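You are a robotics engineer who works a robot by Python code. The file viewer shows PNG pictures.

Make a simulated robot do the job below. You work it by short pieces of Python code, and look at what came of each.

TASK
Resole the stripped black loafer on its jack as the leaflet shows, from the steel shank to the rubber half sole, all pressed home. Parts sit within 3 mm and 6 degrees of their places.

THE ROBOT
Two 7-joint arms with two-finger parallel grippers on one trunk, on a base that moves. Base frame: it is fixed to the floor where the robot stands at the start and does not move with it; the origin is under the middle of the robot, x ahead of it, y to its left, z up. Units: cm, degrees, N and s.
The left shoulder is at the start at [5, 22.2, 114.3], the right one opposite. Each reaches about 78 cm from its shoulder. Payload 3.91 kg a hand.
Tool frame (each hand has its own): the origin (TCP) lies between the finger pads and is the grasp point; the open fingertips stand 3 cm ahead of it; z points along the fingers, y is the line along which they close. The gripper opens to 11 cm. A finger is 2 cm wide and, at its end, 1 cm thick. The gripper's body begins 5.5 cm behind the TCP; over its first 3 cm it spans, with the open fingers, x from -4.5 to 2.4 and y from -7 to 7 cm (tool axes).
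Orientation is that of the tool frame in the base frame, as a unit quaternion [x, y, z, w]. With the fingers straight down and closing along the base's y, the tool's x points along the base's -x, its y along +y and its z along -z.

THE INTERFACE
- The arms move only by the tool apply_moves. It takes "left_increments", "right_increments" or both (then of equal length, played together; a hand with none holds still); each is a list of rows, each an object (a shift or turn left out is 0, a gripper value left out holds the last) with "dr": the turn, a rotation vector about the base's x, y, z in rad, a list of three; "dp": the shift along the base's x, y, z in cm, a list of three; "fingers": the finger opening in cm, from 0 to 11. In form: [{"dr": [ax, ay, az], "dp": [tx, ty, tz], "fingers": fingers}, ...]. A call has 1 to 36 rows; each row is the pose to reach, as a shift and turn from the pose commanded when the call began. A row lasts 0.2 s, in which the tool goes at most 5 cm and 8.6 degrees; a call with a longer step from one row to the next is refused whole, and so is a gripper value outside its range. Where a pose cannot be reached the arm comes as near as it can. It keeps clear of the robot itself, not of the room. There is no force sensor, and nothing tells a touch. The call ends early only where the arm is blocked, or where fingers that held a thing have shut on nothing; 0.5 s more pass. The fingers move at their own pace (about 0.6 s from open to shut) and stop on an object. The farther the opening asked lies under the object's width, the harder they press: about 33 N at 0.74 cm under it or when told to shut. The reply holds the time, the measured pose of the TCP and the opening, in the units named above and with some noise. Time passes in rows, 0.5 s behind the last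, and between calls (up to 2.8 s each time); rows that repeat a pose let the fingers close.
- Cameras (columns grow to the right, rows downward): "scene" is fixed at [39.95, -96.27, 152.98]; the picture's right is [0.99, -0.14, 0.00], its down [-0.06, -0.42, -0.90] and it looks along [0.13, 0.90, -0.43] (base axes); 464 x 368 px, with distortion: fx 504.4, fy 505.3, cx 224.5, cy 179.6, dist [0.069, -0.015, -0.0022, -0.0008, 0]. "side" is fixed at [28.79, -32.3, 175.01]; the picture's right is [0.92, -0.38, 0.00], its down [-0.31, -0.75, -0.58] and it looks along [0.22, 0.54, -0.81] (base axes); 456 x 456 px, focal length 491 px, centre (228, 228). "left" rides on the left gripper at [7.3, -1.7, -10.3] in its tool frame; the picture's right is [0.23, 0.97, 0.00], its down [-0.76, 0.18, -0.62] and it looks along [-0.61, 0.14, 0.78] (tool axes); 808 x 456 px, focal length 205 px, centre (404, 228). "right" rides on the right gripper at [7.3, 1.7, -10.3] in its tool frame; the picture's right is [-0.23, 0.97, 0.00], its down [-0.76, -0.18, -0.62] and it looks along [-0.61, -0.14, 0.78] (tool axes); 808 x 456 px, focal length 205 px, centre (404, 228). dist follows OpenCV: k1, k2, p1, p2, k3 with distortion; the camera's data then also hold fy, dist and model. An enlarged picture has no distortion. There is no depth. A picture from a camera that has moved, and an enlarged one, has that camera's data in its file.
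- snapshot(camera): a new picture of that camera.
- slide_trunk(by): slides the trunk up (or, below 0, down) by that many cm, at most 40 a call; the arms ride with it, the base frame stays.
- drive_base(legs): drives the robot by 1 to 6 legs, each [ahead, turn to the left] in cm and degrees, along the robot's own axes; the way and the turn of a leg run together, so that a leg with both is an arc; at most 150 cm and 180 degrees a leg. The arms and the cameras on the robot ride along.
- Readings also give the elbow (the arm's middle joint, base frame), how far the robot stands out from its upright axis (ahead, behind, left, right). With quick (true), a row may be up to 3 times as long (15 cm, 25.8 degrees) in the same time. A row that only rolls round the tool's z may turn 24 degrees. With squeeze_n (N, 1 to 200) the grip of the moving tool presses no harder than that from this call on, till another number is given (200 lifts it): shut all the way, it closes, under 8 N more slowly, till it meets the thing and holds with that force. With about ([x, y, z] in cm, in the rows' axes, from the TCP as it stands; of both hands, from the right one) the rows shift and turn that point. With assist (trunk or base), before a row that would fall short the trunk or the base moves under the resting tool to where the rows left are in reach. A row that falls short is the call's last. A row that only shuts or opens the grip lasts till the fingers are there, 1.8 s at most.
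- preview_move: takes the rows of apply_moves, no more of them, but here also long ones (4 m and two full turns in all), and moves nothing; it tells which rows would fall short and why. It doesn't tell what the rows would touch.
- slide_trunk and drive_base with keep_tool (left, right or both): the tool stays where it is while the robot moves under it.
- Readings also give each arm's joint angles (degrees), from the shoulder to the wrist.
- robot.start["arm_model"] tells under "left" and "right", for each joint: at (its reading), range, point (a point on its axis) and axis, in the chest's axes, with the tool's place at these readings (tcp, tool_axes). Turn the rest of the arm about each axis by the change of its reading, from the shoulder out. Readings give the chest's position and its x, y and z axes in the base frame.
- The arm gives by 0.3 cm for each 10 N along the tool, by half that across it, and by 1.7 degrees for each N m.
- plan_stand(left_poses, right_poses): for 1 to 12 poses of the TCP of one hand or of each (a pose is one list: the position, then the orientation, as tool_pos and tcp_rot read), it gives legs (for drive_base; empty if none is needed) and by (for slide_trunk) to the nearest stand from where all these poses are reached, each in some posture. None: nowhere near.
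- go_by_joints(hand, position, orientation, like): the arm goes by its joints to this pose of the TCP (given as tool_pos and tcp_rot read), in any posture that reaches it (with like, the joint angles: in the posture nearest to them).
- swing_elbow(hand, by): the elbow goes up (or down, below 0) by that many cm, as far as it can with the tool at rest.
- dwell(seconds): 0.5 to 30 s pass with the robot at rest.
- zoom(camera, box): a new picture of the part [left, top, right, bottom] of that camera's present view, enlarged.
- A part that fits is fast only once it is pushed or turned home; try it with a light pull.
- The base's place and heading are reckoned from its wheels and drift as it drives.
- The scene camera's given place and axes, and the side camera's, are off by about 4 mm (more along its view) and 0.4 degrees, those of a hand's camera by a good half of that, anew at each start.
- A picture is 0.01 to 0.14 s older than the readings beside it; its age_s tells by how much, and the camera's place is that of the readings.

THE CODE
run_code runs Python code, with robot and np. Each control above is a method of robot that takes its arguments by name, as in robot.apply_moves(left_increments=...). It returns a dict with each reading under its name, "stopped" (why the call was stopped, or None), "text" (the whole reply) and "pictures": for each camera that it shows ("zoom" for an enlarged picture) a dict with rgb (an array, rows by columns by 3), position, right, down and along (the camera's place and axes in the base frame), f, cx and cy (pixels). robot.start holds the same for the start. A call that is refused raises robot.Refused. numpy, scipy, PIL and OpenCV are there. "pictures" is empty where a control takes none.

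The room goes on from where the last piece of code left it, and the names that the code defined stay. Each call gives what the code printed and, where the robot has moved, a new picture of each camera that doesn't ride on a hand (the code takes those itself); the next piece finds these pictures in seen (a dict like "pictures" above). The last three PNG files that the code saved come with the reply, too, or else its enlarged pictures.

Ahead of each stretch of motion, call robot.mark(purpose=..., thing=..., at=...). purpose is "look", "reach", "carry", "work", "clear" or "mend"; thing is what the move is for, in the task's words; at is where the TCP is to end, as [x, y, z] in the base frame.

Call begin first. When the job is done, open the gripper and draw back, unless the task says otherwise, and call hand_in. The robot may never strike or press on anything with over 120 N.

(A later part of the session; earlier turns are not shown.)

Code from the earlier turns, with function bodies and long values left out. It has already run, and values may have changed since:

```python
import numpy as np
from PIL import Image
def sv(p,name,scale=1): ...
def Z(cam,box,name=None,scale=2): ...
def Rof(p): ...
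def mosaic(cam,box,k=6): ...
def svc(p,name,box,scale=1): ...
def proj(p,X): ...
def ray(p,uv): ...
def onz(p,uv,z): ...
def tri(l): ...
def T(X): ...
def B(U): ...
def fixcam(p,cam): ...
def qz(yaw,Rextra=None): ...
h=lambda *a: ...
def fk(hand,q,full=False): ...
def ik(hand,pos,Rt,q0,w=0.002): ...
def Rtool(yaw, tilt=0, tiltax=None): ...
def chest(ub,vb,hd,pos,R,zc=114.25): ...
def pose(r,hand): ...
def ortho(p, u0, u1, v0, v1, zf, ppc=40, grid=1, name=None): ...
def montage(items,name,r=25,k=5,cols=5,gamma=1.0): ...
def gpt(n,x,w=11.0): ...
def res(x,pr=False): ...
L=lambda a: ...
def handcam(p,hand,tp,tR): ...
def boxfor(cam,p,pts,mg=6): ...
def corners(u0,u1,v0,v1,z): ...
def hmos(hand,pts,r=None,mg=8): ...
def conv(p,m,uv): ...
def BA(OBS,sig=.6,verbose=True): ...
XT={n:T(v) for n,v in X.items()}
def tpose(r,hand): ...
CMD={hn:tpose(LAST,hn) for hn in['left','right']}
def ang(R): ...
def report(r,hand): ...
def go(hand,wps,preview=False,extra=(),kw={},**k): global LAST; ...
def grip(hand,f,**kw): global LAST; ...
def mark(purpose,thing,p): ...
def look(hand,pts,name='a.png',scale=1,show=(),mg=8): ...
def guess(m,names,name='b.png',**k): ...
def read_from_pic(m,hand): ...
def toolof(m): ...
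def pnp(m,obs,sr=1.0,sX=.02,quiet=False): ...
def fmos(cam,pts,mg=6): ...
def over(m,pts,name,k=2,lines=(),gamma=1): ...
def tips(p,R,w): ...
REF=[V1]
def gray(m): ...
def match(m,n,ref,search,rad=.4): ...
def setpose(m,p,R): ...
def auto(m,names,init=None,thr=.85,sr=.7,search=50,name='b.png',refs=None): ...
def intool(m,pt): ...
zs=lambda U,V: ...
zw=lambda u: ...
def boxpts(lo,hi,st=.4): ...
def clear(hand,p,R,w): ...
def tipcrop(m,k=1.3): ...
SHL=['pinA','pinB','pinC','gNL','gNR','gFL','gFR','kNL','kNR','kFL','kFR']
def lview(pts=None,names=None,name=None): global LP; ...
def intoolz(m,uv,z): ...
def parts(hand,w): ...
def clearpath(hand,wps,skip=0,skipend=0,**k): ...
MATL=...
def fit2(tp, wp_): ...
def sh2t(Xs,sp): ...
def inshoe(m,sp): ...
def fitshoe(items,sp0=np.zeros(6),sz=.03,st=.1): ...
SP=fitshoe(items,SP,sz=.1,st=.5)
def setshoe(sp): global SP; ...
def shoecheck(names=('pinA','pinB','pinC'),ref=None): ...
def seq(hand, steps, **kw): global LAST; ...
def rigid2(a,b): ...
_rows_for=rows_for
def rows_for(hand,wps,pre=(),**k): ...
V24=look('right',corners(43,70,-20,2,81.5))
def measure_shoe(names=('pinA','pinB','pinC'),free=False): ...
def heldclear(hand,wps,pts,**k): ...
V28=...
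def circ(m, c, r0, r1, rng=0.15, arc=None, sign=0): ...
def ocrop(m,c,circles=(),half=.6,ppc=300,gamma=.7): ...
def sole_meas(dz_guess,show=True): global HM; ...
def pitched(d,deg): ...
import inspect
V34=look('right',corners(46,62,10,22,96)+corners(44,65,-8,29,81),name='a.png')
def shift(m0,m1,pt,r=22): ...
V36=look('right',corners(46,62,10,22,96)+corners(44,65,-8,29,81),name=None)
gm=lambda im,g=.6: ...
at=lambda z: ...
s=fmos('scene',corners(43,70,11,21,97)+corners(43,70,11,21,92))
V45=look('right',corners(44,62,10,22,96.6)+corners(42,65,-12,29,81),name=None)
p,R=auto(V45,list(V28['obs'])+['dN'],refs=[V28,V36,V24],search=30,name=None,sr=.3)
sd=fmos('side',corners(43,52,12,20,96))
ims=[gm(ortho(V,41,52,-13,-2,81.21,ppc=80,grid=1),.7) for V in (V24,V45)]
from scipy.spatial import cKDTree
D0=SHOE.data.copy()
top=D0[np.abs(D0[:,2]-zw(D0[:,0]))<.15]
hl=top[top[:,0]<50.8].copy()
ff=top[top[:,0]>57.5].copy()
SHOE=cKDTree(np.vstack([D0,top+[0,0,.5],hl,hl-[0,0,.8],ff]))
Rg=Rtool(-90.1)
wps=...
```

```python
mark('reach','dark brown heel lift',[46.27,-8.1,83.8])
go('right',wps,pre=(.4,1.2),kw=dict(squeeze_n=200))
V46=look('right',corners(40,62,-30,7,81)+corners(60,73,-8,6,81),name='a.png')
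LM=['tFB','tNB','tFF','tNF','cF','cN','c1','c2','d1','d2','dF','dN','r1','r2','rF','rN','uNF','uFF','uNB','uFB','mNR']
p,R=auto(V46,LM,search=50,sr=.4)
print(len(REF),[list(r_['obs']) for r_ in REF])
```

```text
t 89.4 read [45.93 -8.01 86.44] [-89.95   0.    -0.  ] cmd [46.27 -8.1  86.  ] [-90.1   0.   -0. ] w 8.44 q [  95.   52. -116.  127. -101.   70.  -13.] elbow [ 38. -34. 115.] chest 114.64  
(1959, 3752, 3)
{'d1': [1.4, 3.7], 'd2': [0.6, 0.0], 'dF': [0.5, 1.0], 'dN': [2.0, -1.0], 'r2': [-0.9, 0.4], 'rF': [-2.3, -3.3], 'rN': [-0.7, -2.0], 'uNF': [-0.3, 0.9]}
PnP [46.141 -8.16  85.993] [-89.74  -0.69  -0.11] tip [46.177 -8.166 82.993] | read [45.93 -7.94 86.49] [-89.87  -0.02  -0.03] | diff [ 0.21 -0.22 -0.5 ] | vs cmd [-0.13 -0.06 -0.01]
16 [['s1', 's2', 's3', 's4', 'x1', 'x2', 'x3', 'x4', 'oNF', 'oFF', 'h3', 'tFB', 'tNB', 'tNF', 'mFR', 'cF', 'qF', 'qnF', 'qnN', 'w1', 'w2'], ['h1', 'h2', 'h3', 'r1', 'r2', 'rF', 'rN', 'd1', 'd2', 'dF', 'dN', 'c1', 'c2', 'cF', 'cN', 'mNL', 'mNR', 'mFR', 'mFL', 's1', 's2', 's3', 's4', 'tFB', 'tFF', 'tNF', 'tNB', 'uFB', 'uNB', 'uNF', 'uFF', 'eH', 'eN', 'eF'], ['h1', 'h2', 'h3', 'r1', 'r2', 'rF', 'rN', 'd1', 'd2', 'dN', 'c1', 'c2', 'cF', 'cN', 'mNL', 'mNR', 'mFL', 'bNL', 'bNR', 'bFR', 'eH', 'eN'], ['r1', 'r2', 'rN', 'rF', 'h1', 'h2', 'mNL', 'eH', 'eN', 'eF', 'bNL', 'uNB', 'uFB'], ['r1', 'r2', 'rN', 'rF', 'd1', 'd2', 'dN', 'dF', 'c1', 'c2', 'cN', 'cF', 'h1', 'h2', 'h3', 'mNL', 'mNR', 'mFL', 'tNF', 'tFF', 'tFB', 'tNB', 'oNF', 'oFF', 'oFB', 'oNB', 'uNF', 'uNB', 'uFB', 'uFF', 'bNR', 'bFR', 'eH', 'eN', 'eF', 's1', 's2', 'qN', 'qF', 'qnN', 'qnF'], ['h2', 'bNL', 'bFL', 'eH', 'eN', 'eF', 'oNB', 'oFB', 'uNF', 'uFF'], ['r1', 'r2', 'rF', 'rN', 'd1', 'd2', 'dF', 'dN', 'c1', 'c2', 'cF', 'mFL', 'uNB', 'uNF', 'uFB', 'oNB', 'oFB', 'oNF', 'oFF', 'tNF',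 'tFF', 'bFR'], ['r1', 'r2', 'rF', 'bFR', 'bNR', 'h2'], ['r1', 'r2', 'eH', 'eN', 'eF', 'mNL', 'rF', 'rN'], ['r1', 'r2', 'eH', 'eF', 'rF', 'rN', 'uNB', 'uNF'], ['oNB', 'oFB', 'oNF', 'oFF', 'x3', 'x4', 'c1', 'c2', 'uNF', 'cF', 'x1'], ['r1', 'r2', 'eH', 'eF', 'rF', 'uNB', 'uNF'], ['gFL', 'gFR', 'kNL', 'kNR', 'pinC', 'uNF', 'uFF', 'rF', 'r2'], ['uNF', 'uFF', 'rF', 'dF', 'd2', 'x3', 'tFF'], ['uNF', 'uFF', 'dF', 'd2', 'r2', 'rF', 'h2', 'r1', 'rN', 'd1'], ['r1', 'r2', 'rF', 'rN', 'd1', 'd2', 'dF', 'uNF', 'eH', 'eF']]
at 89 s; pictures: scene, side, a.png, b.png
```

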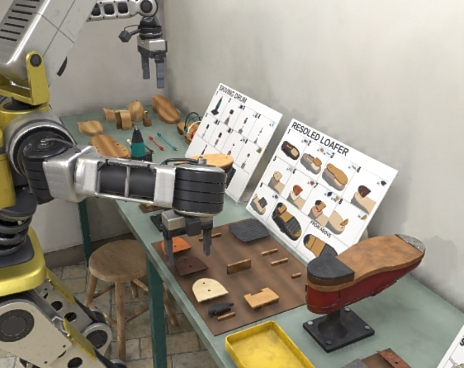

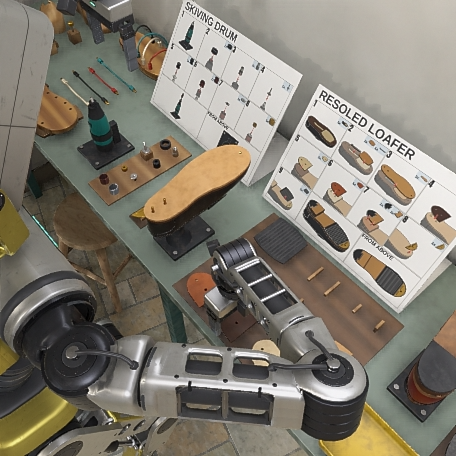

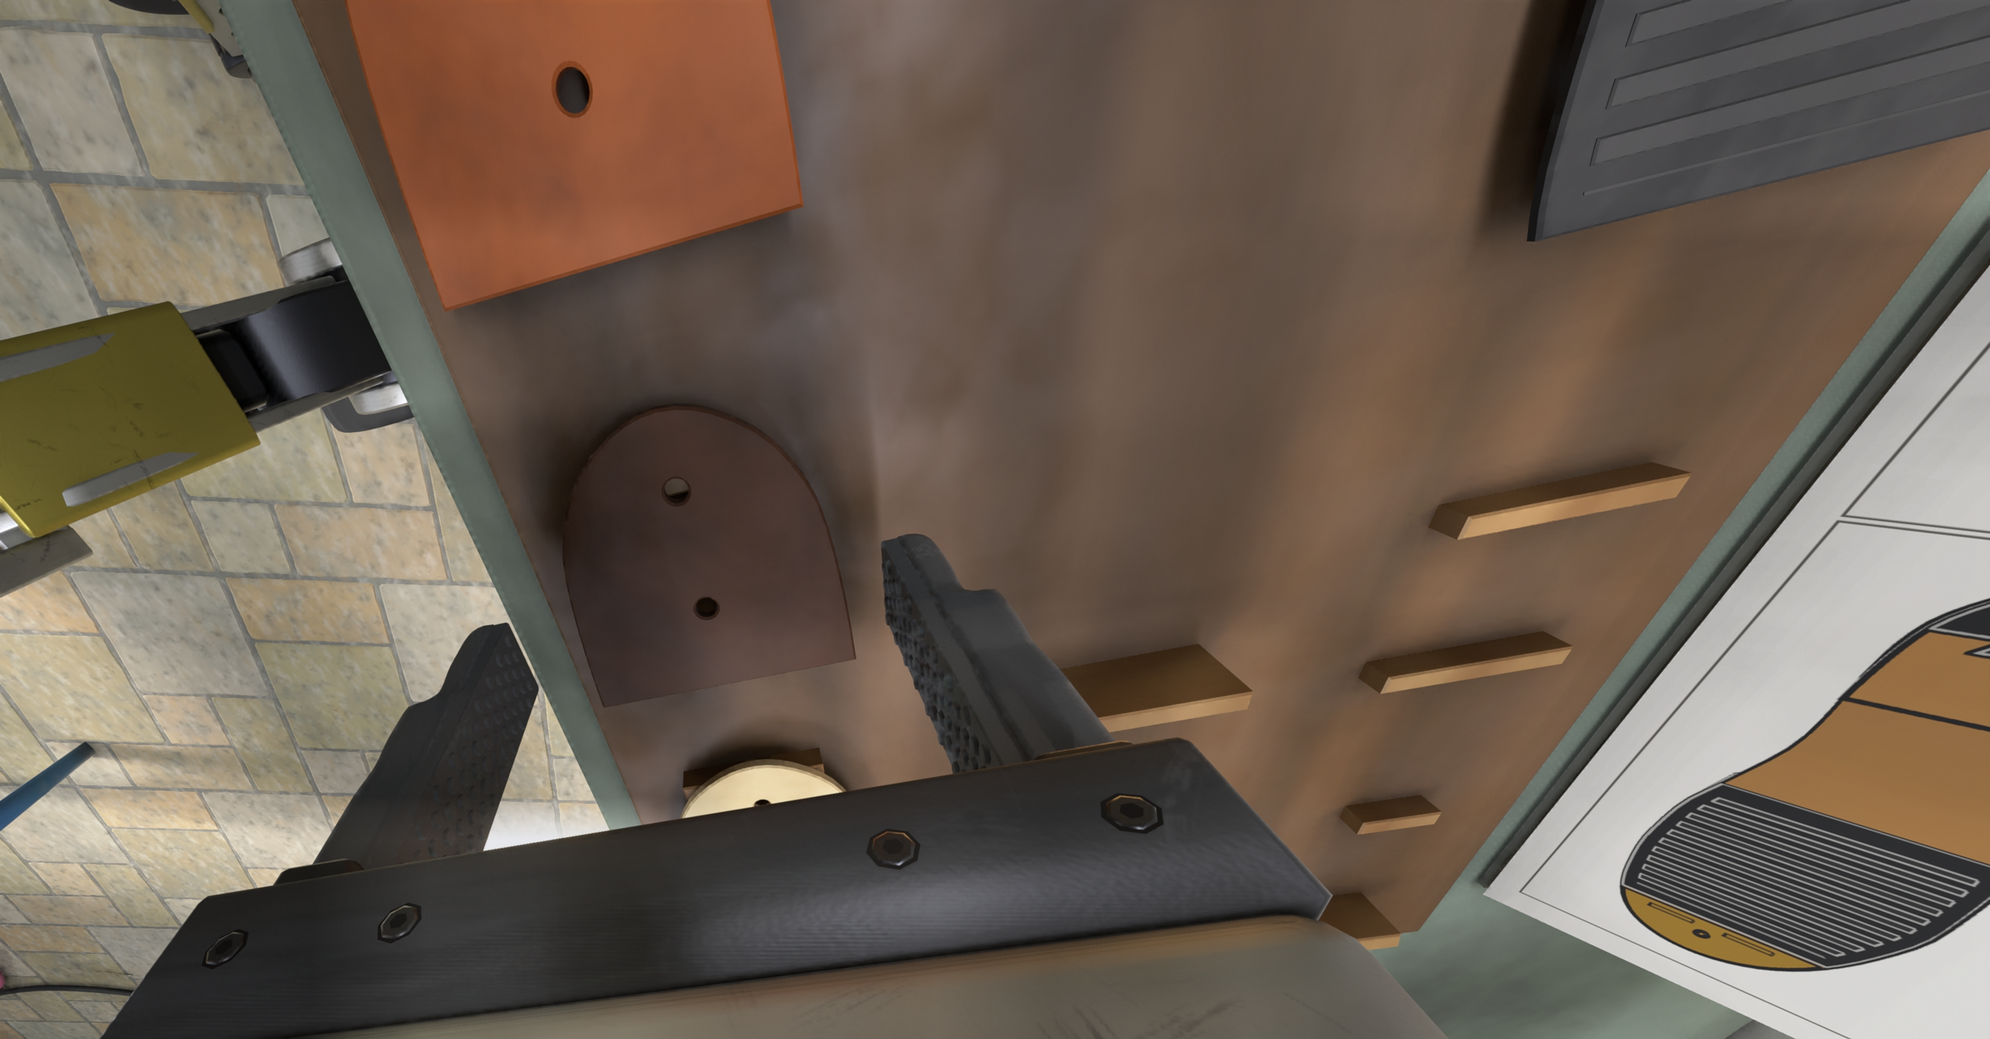

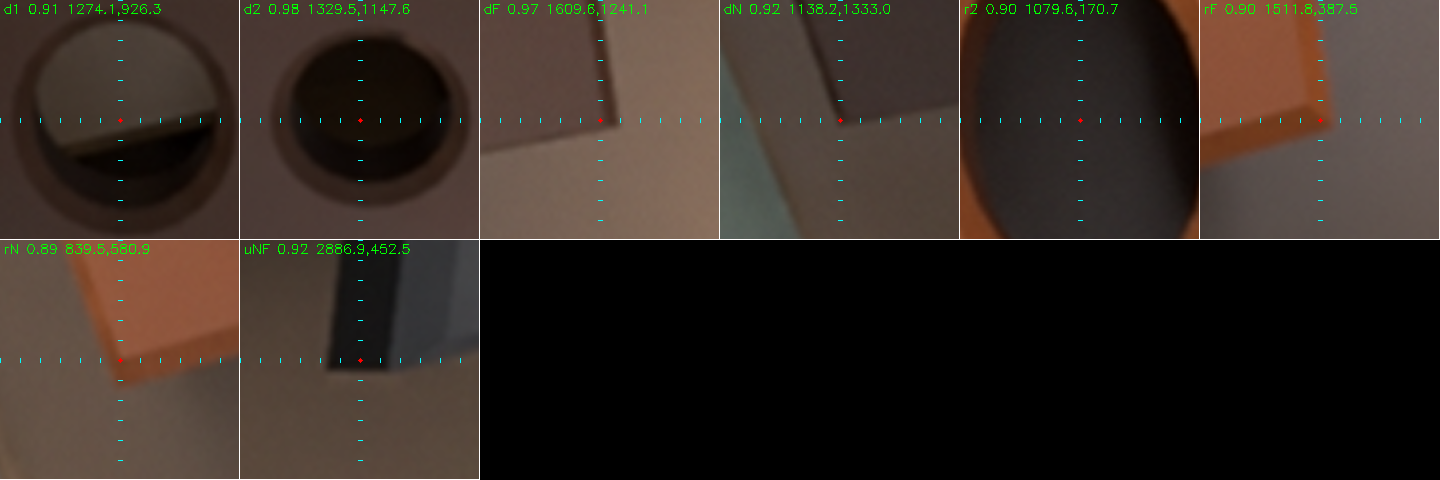

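```python
p,R=auto(V46,LM,search=50,sr=.05,name=None)
ims=[];cs={}
for n in ('d1','d2','r2'):
    c=XT[n].copy();c[2]=81.21
    cc,rr,sc_=circ(V46,c,.33,.36,rng=.15);cs[n]=cc;c2=cc-[0,0,.06];c3,r3,_=circ(V46,c2,.27,.3,rng=.05,sign=1);print(n,cc.round(3),rr,sc_,c3.round(3),r3);ims.append(ocrop(V46,c,[(cc,rr,(0,255,255))]))
print(np.linalg.norm(cs['d1']-cs['d2']))
Image.fromarray(np.hstack(ims)).save('b.png')
Image.fromarray(gm(ortho(V46,41,52,-13,3,81.21,ppc=100,grid=1),.7)).save('a.png')
```

```text
{'d1': [1.5, 3.9], 'd2': [-0.5, 0.1], 'dF': [-2.2, 0.3], 'dN': [0.1, -0.2], 'r2': [2.9, 0.5], 'rF': [-0.3, -0.6], 'rN': [-0.7, -3.2]}
PnP [46.185 -8.177 85.977] [-90.03   0.     0.  ] tip [46.185 -8.177 82.977] | read [45.93 -7.94 86.49] [-89.87  -0.02  -0.03] | diff [ 0.25 -0.24 -0.52] | vs cmd [-0.09 -0.08 -0.02]
d1 [46.281 -5.721 81.21 ] 0.34700000000000003 3.255553 [46.288 -5.69  81.15 ] 0.30900000000000005
d2 [46.274 -8.858 81.21 ] 0.337 3.7634256 [46.278 -8.839 81.15 ] 0.28300000000000003
r2 [46.285  1.213 81.21 ] 0.34700000000000003 4.646648 [46.286  1.214 81.15 ] 0.28300000000000003
3.1369130719547496
at 89 s; pictures: b.png, a.png
```

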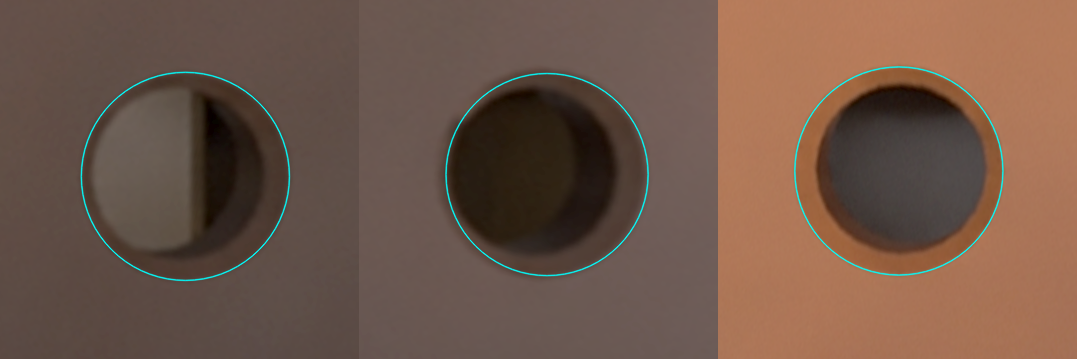

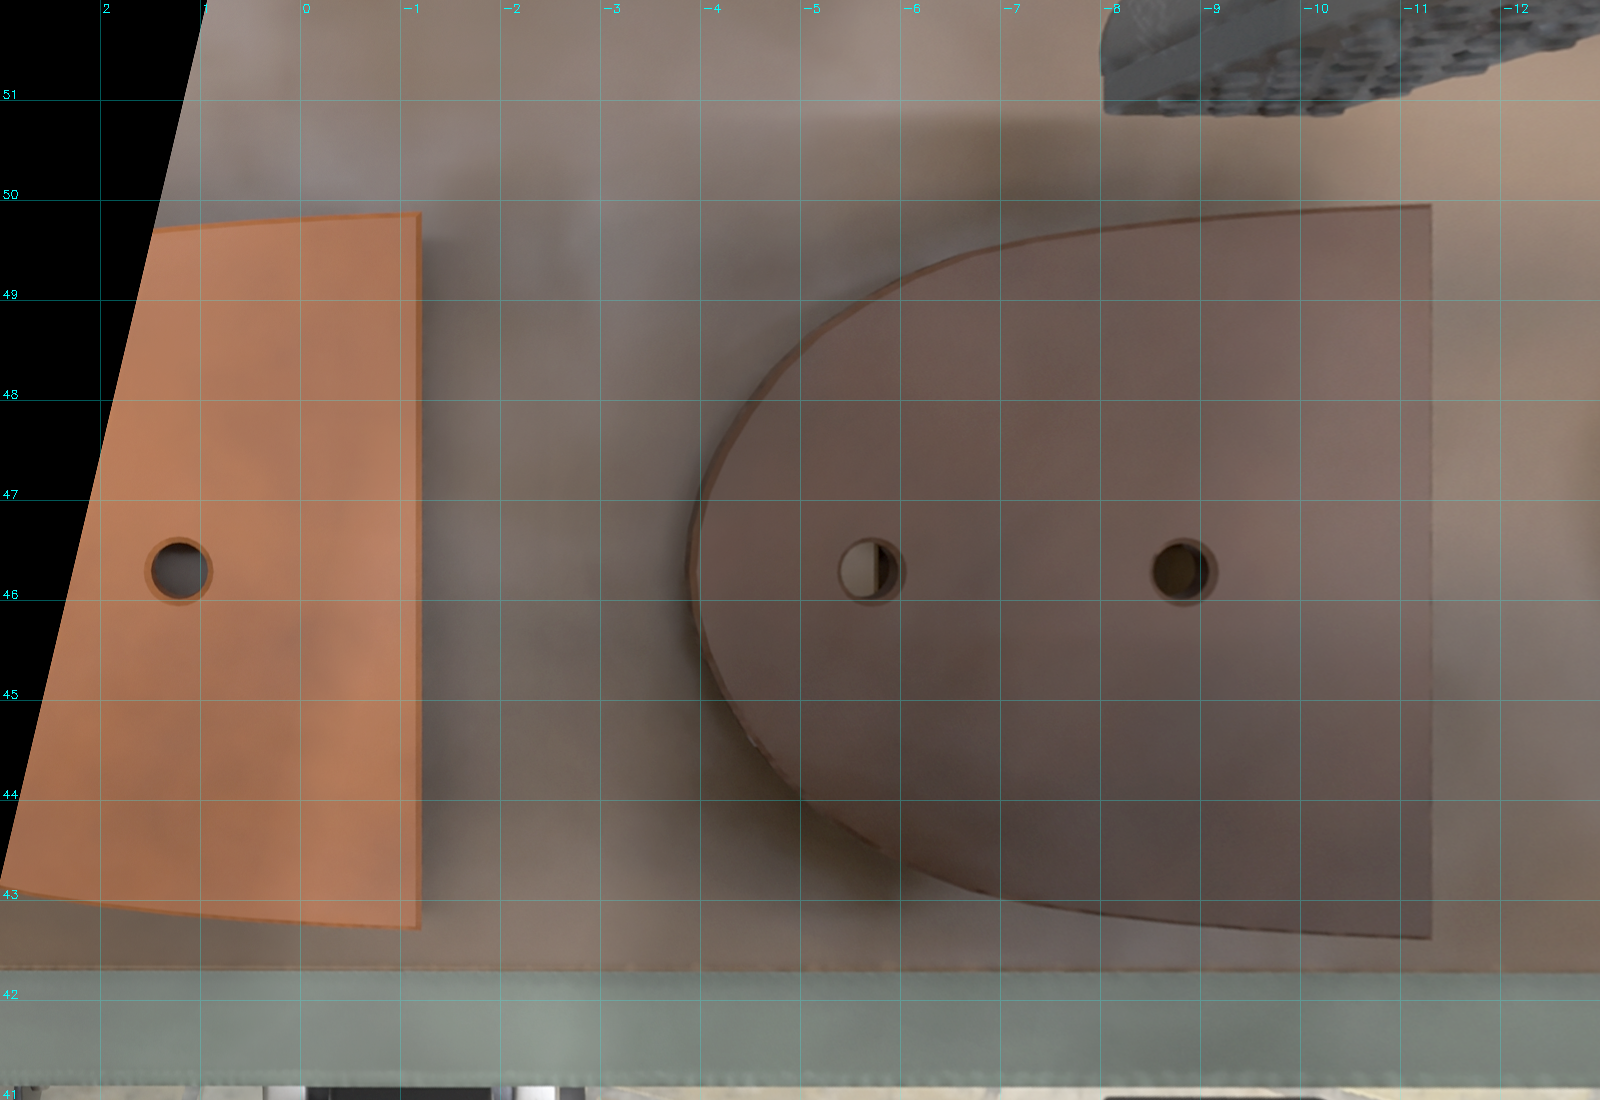

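```python
CMD['right']=(p,R)
for n in cs: XT[n]=cs[n];V46['obs'][n]=proj(V46,B(XT[n]))
for n in ('dF','dN','rF','rN','uNF'): V46['obs'][n]=proj(V46,B(XT[n]))
go('right',[(np.array([46.29,-8.1,83.8]),Rtool(-90.1),7.9)],v=3)
V47=look('right',corners(40,64,-14,3,81),name=None)
p,R=auto(V47,list(V46['obs']),refs=[V46],search=30,sr=.1,name=None)
s=fmos('scene',corners(41,52,-13,-3,81)+corners(41,52,-13,-3,84));over(s,[],'c.png',3,gamma=.7)
```

```text
t 90.3 read [46.16 -7.87 84.12] [-89.95   0.    -0.  ] cmd [46.29 -8.1  83.8 ] [-90.1   0.   -0. ] w 7.85 q [  92.   51. -117.  124. -104.   68.  -13.] elbow [ 38. -33. 114.] chest 114.6  
(1615, 3567, 3)
{'d1': [-0.1, -0.9], 'd2': [-0.2, 0.9], 'dF': [0.2, 0.5], 'dN': [0.1, -0.1], 'r2': [-0.4, -0.1], 'rF': [-0.1, -0.2], 'rN': [0.8, -0.1], 'uNF': [-0.2, -0.1]}
PnP [46.353 -8.111 83.712] [-90.09  -0.01   0.04] tip [46.354 -8.108 80.712] | read [46.15 -7.8  84.26] [-89.9    0.02  -0.02] | diff [ 0.2  -0.31 -0.55] | vs cmd [ 0.06 -0.01 -0.09]
at 90 s; pictures: scene, side, c.png
```

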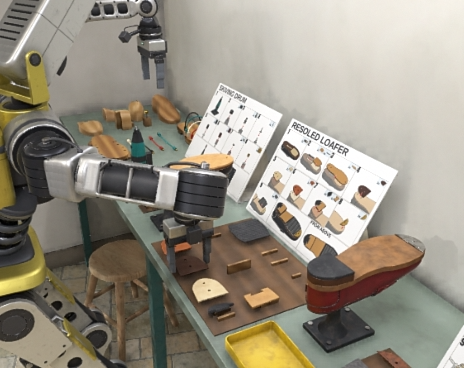

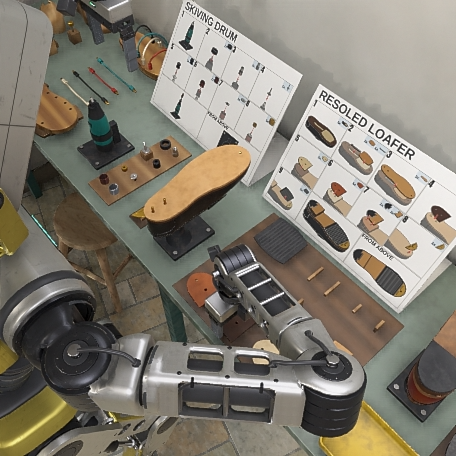

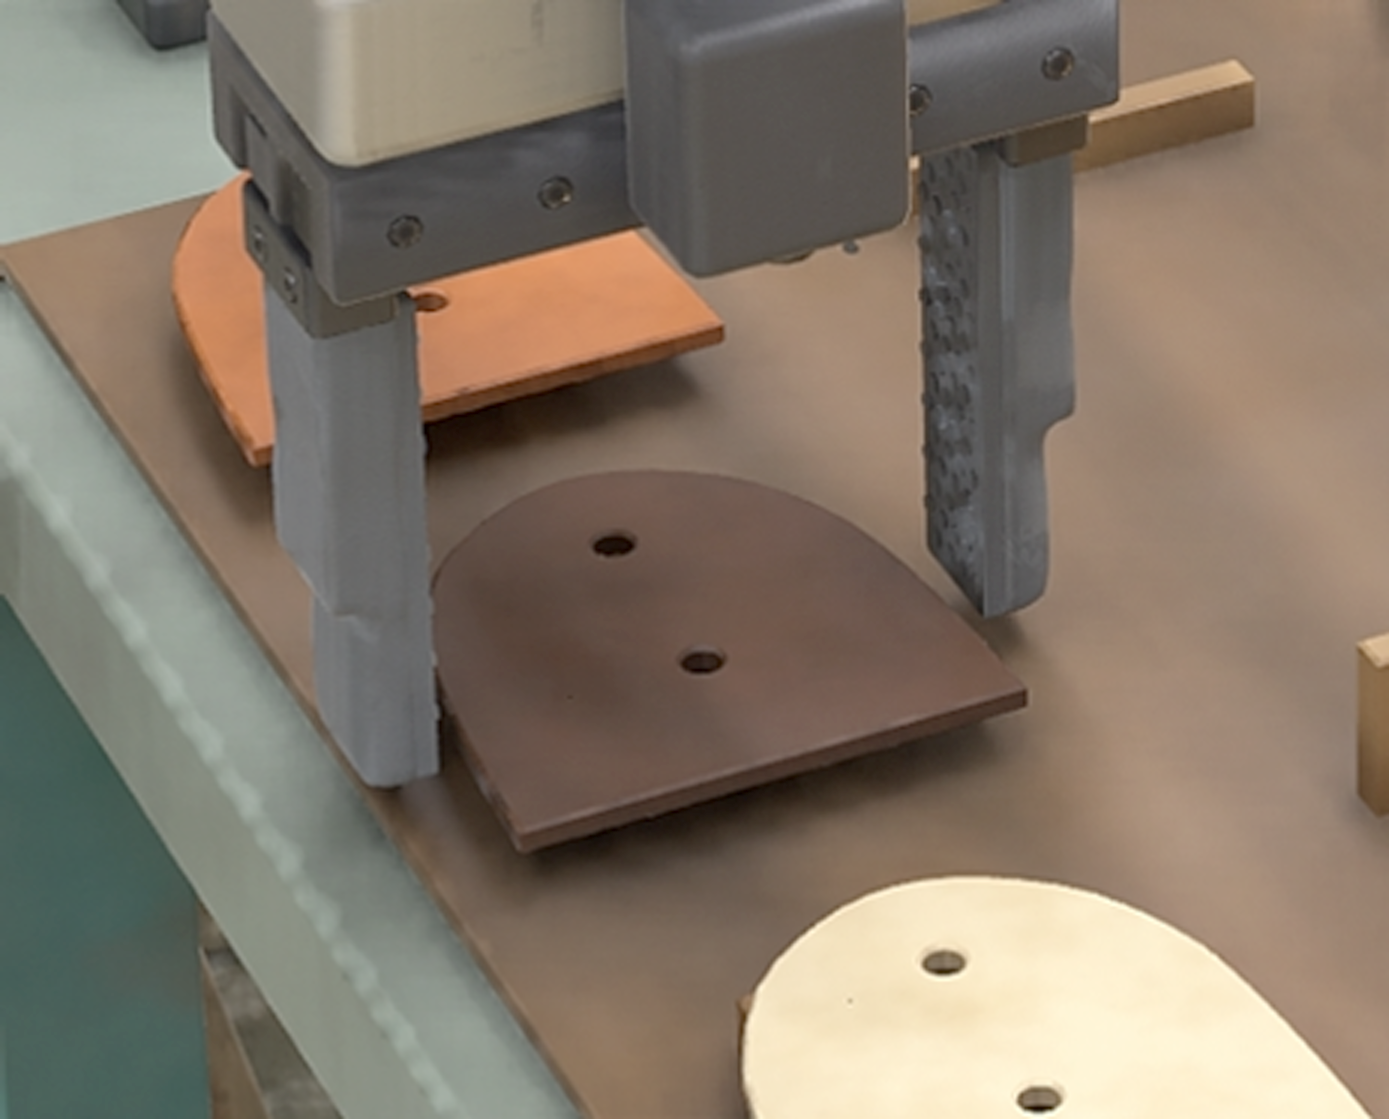

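```python
CMD['right']=(p,R)
for n in ('d1','d2'):
    it=[]
    for m in (V46,V47,s):
        cc,rr,sc_=circ(m,XT[n],.335,.355,rng=.12) if m is not s else circ(m,XT[n]-[0,0,.06],.28,.29,rng=.15,sign=1)
        if m is s: cc=cc+[0,0,.06]
        it.append((m,proj(m,B(cc))))
    print(n,T(tri(it)).round(3))
g=np.array([46.30,-8.11,83.86])
seq('right',[(g,0),(g,0)],squeeze_n=10)
V48=look('right',corners(40,64,-14,3,81),name='a.png')
p,R=auto(V48,['r2','rF','rN','uNF'],refs=[V47],search=30,sr=.1,name=None)
for n in ('d1','d2'):
    cc,rr,sc_=circ(V48,XT[n],.335,.355,rng=.15);print(n,(cc-XT[n]).round(3),rr,(R.T@(cc-p)).round(3))
```

```text
d1 [46.285 -5.708 81.25 ]
d2 [46.278 -8.836 81.251]
t 91.2 read [46.12 -7.97 84.26] [-90.2   0.   -0. ] cmd [46.3  -8.11 83.86] [-90.09  -0.01   0.04] w 7.02 q [  92.   51. -117.  125. -104.   69.  -13.] elbow [ 38. -34. 114.] chest 114.6  
(1605, 3561, 3)
{'r2': [0.1, 0.2], 'rF': [-0.1, -0.2], 'rN': [-0.0, 0.1], 'uNF': [0.0, -0.1]}
PnP [46.287 -8.191 83.842] [-90.12  -0.01   0.04] tip [46.287 -8.189 80.842] | read [46.04 -7.97 84.48] [-90.27  -0.01  -0.06] | diff [ 0.25 -0.22 -0.64] | vs cmd [-0.01 -0.08 -0.02]
d1 [0.009 0.    0.   ] 0.34800000000000003 [ 2.469 -0.003  2.634]
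d2 [ 0.021 -0.003  0.   ] 0.338 [-0.671  0.009  2.632]
at 91 s; pictures: scene, side, a.png
```

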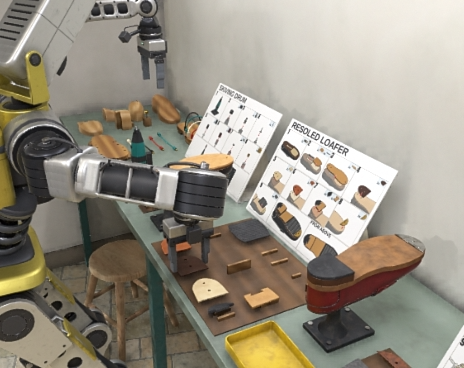

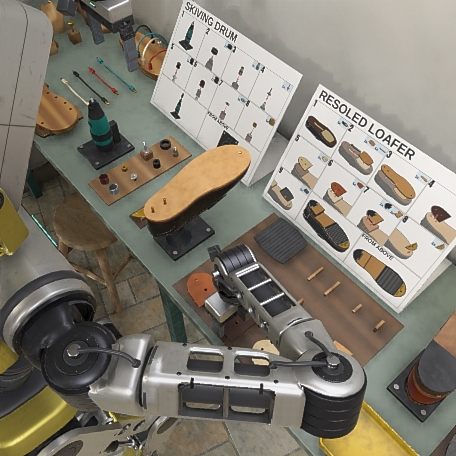

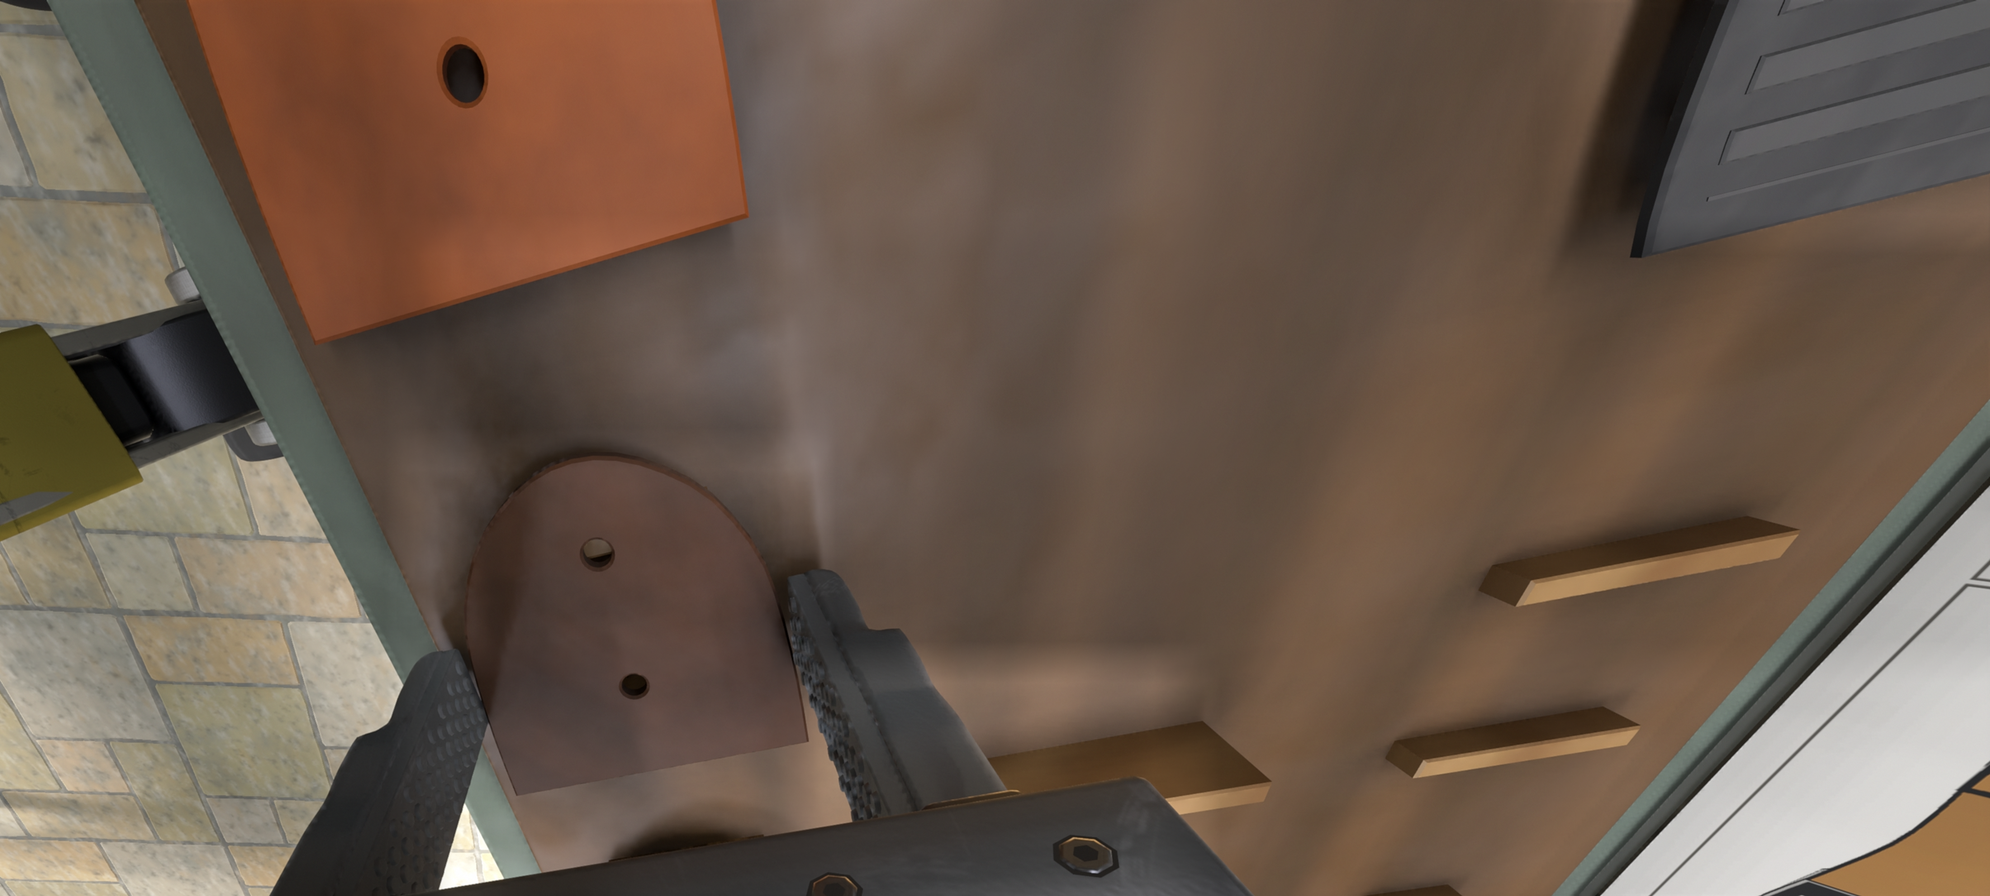

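```python
CMD['right']=(p,R)
XT['pinA']=np.array([45.135,16.043,96.555]);XT['pinB']=np.array([48.254,16.158,96.553])
HT=np.array([[2.481,0.003,2.59],[-0.642,0.015,2.59]])
x,res=fit2(HT,[XT['pinA'],XT['pinB']]);print(x,res)
liftpts=np.array([[a,b,3.05] for a in np.arange(-3.2,4.4,.5) for b in np.arange(-3.6,3.7,.6)])
def carry_wps(x,z,y0=-90):
    p0=CMD['right'][0]
    return [(p0+[0,0.2,5.5],Rtool(y0+3),None),(np.array([47.2,min(6.5,p0[1]+13),101.3]),Rtool(-32),None),(np.array([x[0],x[1]-.8,102.0]),Rtool(x[2]-1),None),(np.array([x[0],x[1],z]),Rtool(x[2]),None)]
wps=carry_wps(x,100.15)
clearpath('right',wps,pre=(.3,));heldclear('right',wps,liftpts,pre=(.3,))
r=go('right',wps,preview=True,pre=(.3,))
S0=fmos('scene',corners(43,70,11,21,97)+corners(43,70,11,21,92));SD0=fmos('side',corners(43,71,11,21,96))
if 'every row is in reach' in r['text']:
    mark('carry','dark brown heel lift',[x[0],x[1],97.97])
    go('right',wps,pre=(.3,))
    V49=look('right',corners(42,52,11,21,97)+corners(42,73,-6,30,81),name='a.png')
    p,R=auto(V49,['r1','r2','rF','rN','eH','eN','eF','mNL','uNB','uNF','uFB','uFF'],search=50,sr=.15)
```

```text
[47.61379607 16.12185362  1.8914293 ] [[-0.0009512  -0.00003509]
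 [ 0.00095121  0.00003509]]
{'body': 8.9, 'blk': 9.45, 'cam': 9.76, 'carr': 7.75, 'wrist': 15.63} fingers [19.8 19.7 19.4 18.1 15.9 13.6 11.4  9.2  7.1  5.   3.2  1.7  1.8  2.   1.9  0.9  0.4]
held [17.9 17.5 16.6 14.9 12.9 10.8  9.   7.2  5.6  4.   2.9  1.9  1.9  2.   1.9  0.9  0.4] umax 51.8
17 every row is in reach
t 95.1 read [ 47.38  16.35 100.57] [ 1.94  0.   -0.  ] cmd [ 47.61  16.12 100.15] [ 1.89  0.   -0.  ] w 7.01 q [104.   6. -94.  98. -77.  86. -89.] elbow [ 47. -12. 121.] chest 114.43  
(1367, 1759, 3)
{'r1': [0.0, 0.1], 'r2': [0.3, 0.1], 'rF': [0.6, 0.3], 'rN': [0.1, -0.2], 'eH': [0.2, 0.1], 'eN': [0.1, 1.2], 'eF': [-0.4, -0.7], 'mNL': [-2.0, -2.8], 'uNB': [-0.1, 0.3]}
PnP [ 47.608  16.367 100.263] [ 1.99 -0.03  0.01] tip [47.61  16.367 97.263] | read [ 47.38  16.43 100.71] [ 2.1  -0.12  0.07] | diff [ 0.23 -0.07 -0.45] | vs cmd [-0.01  0.24  0.11]
at 95 s; pictures: scene, side, a.png, b.png
```

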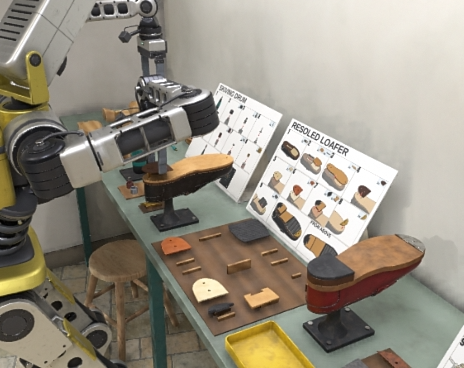

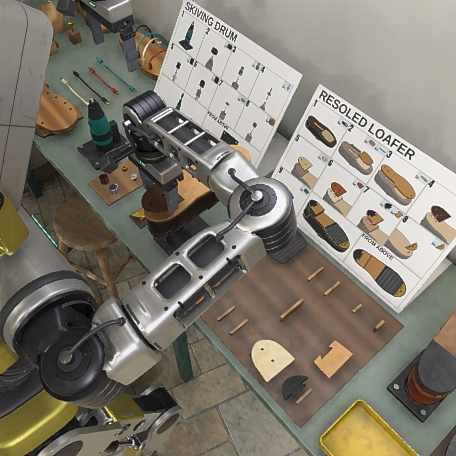

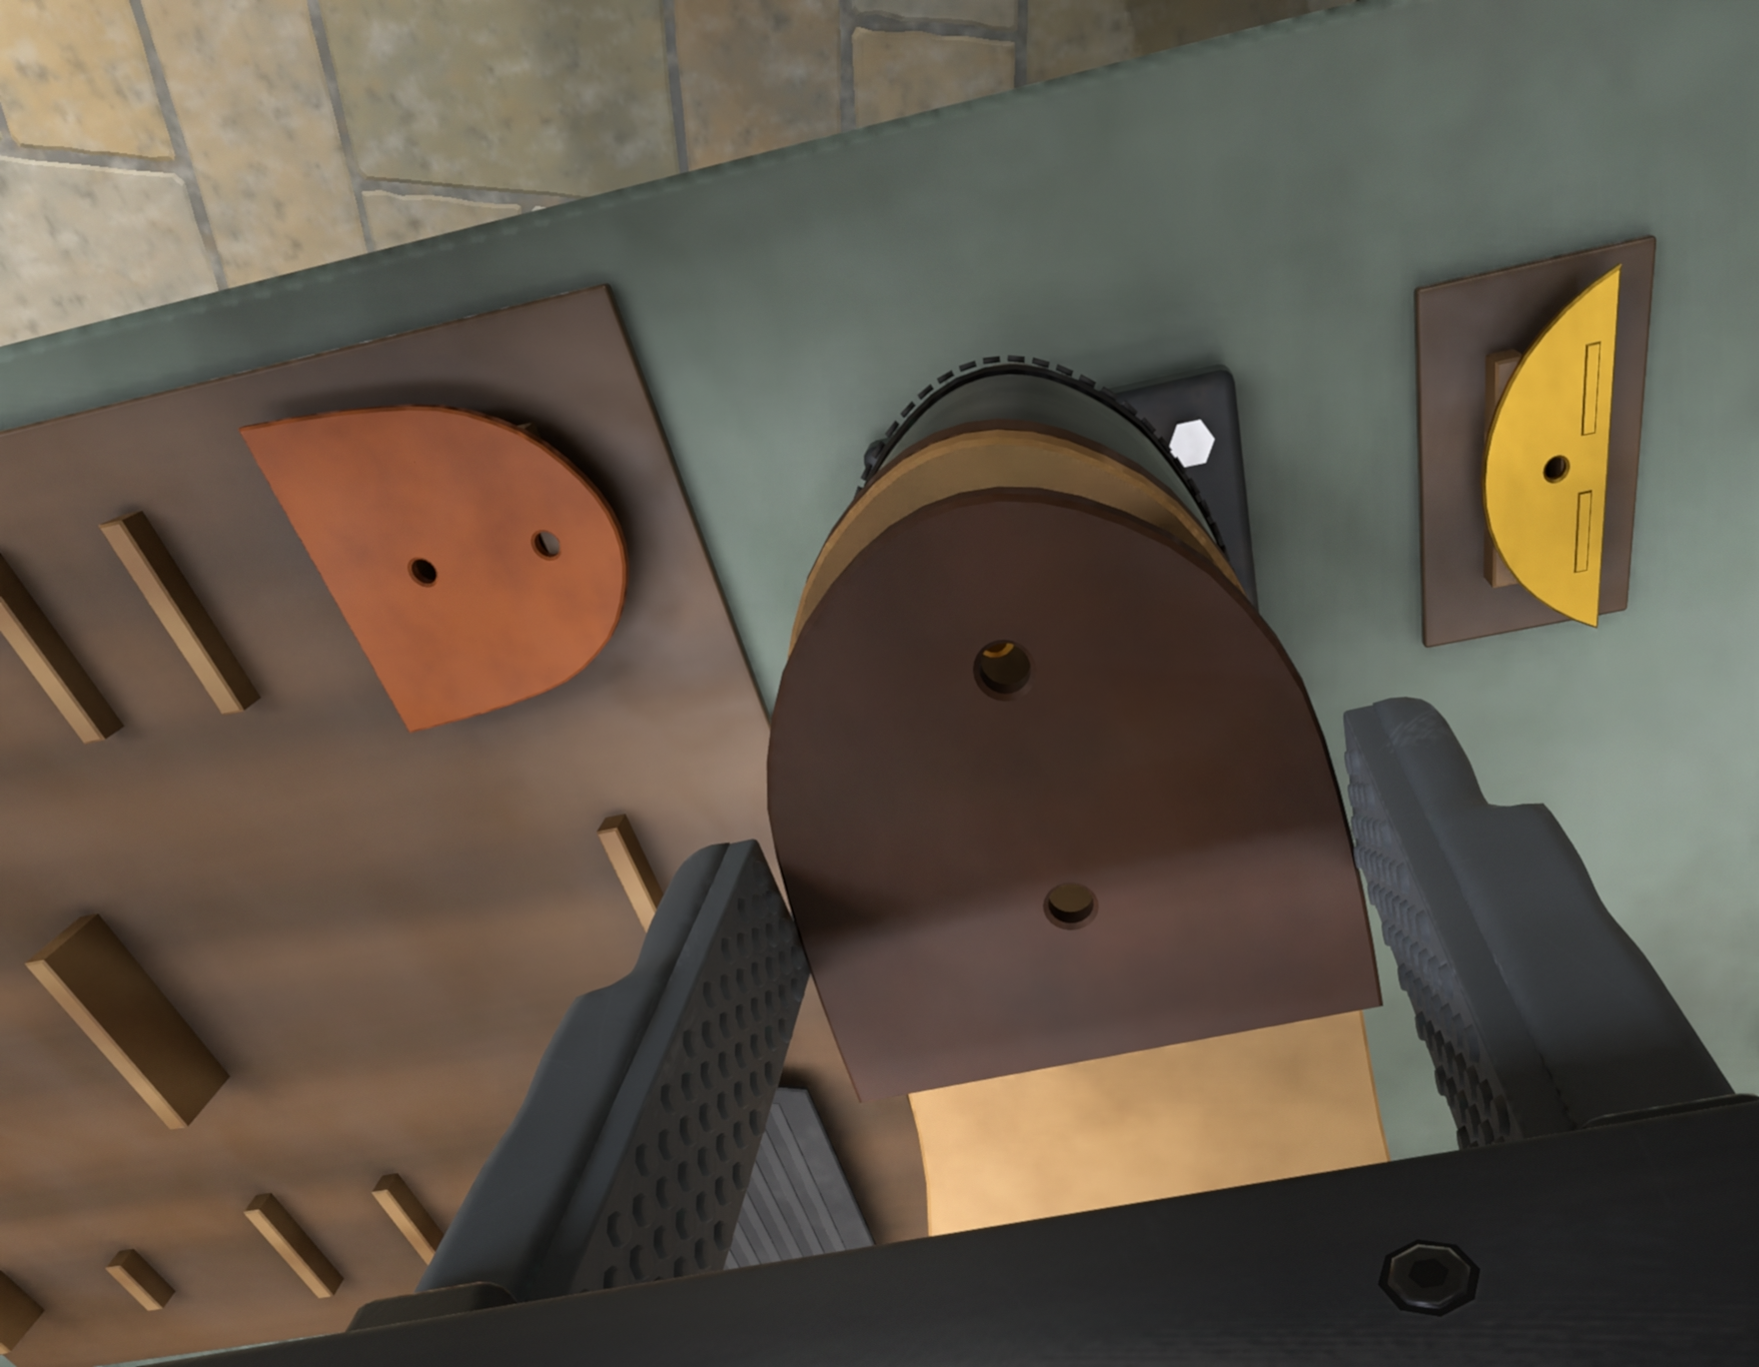

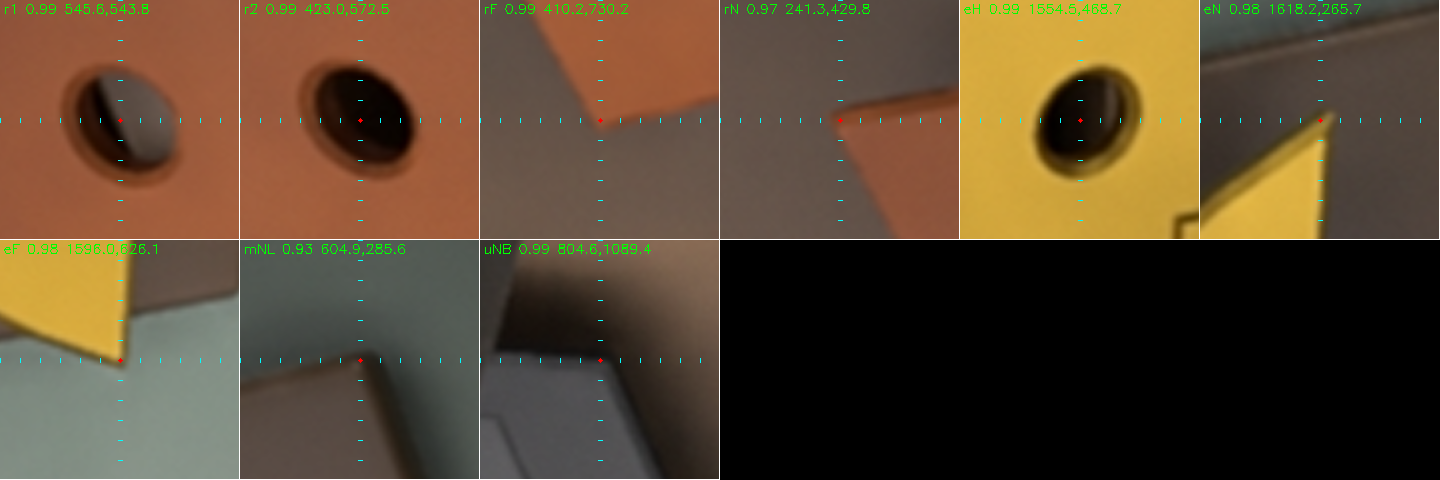

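```python
CMD['right']=(p,R)
for n,uv,z in [('pm1',(1417,291),79.85),('pm2',(1654,238),79.85),('pm3',(1425,645),79.85),('pm4',(1626,609),79.85),('ra1',(112,524),80.8),('ra2',(233,713),80.8),('ra3',(95,741),80.8),('ra4',(604,826),80.8),('ra5',(250,1203),80.8),('ra6',(323,1296),80.8),('ra7',(378,1186),80.8),('mN2',(607,286),79.85),('bolt',(1192,443),81.0),('er1',(1497,361),80.8),('er2',(1498,585),80.8)]:
    XT[n]=T(onz(V49,np.array(uv,float),z));V49['obs'][n]=np.array(uv,float)
V49['obs'].pop('mNL',None)
for n in V49['obs']: V49['obs'][n]=proj(V49,B(XT[n]))
def lift_meas(V,p,R,th=.43,g=.45):
    global HT
    ims=[];H=[]
    for i,pn in enumerate(('pinA','pinB')):
        c=p+R@HT[i];cc,rr,sc_=circ(V,c,.335,.355,rng=.1);H.append(R.T@(cc-p))
        print(pn,'hole tool',H[-1].round(3),'d',(H[-1]-HT[i]).round(3),'r',round(rr,3),'hole-pin',(cc-XT[pn]).round(3))
        im=ocrop(V,XT[pn],[(XT[pn],.173,(0,255,255))],half=.9,ppc=350,gamma=g);ims.append(im)
    Image.fromarray(np.hstack(ims)).save('a.png')
    s=fmos('scene',corners(42,53,11,21,94)+corners(42,53,11,21,99));over(s,[],'c.png',4,gamma=.6)
    return np.array(H),s
H,s=lift_meas(V49,p,R)
```

```text
pinA hole tool [2.482 0.002 2.59 ] d [ 0.001 -0.001 -0.   ] r 0.348 hole-pin [-0.006  0.24   1.117]
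pinB hole tool [-0.635  0.014  2.59 ] d [ 0.007 -0.001 -0.   ] r 0.348 hole-pin [-0.01   0.245  1.121]
at 95 s; pictures: a.png, c.png
```

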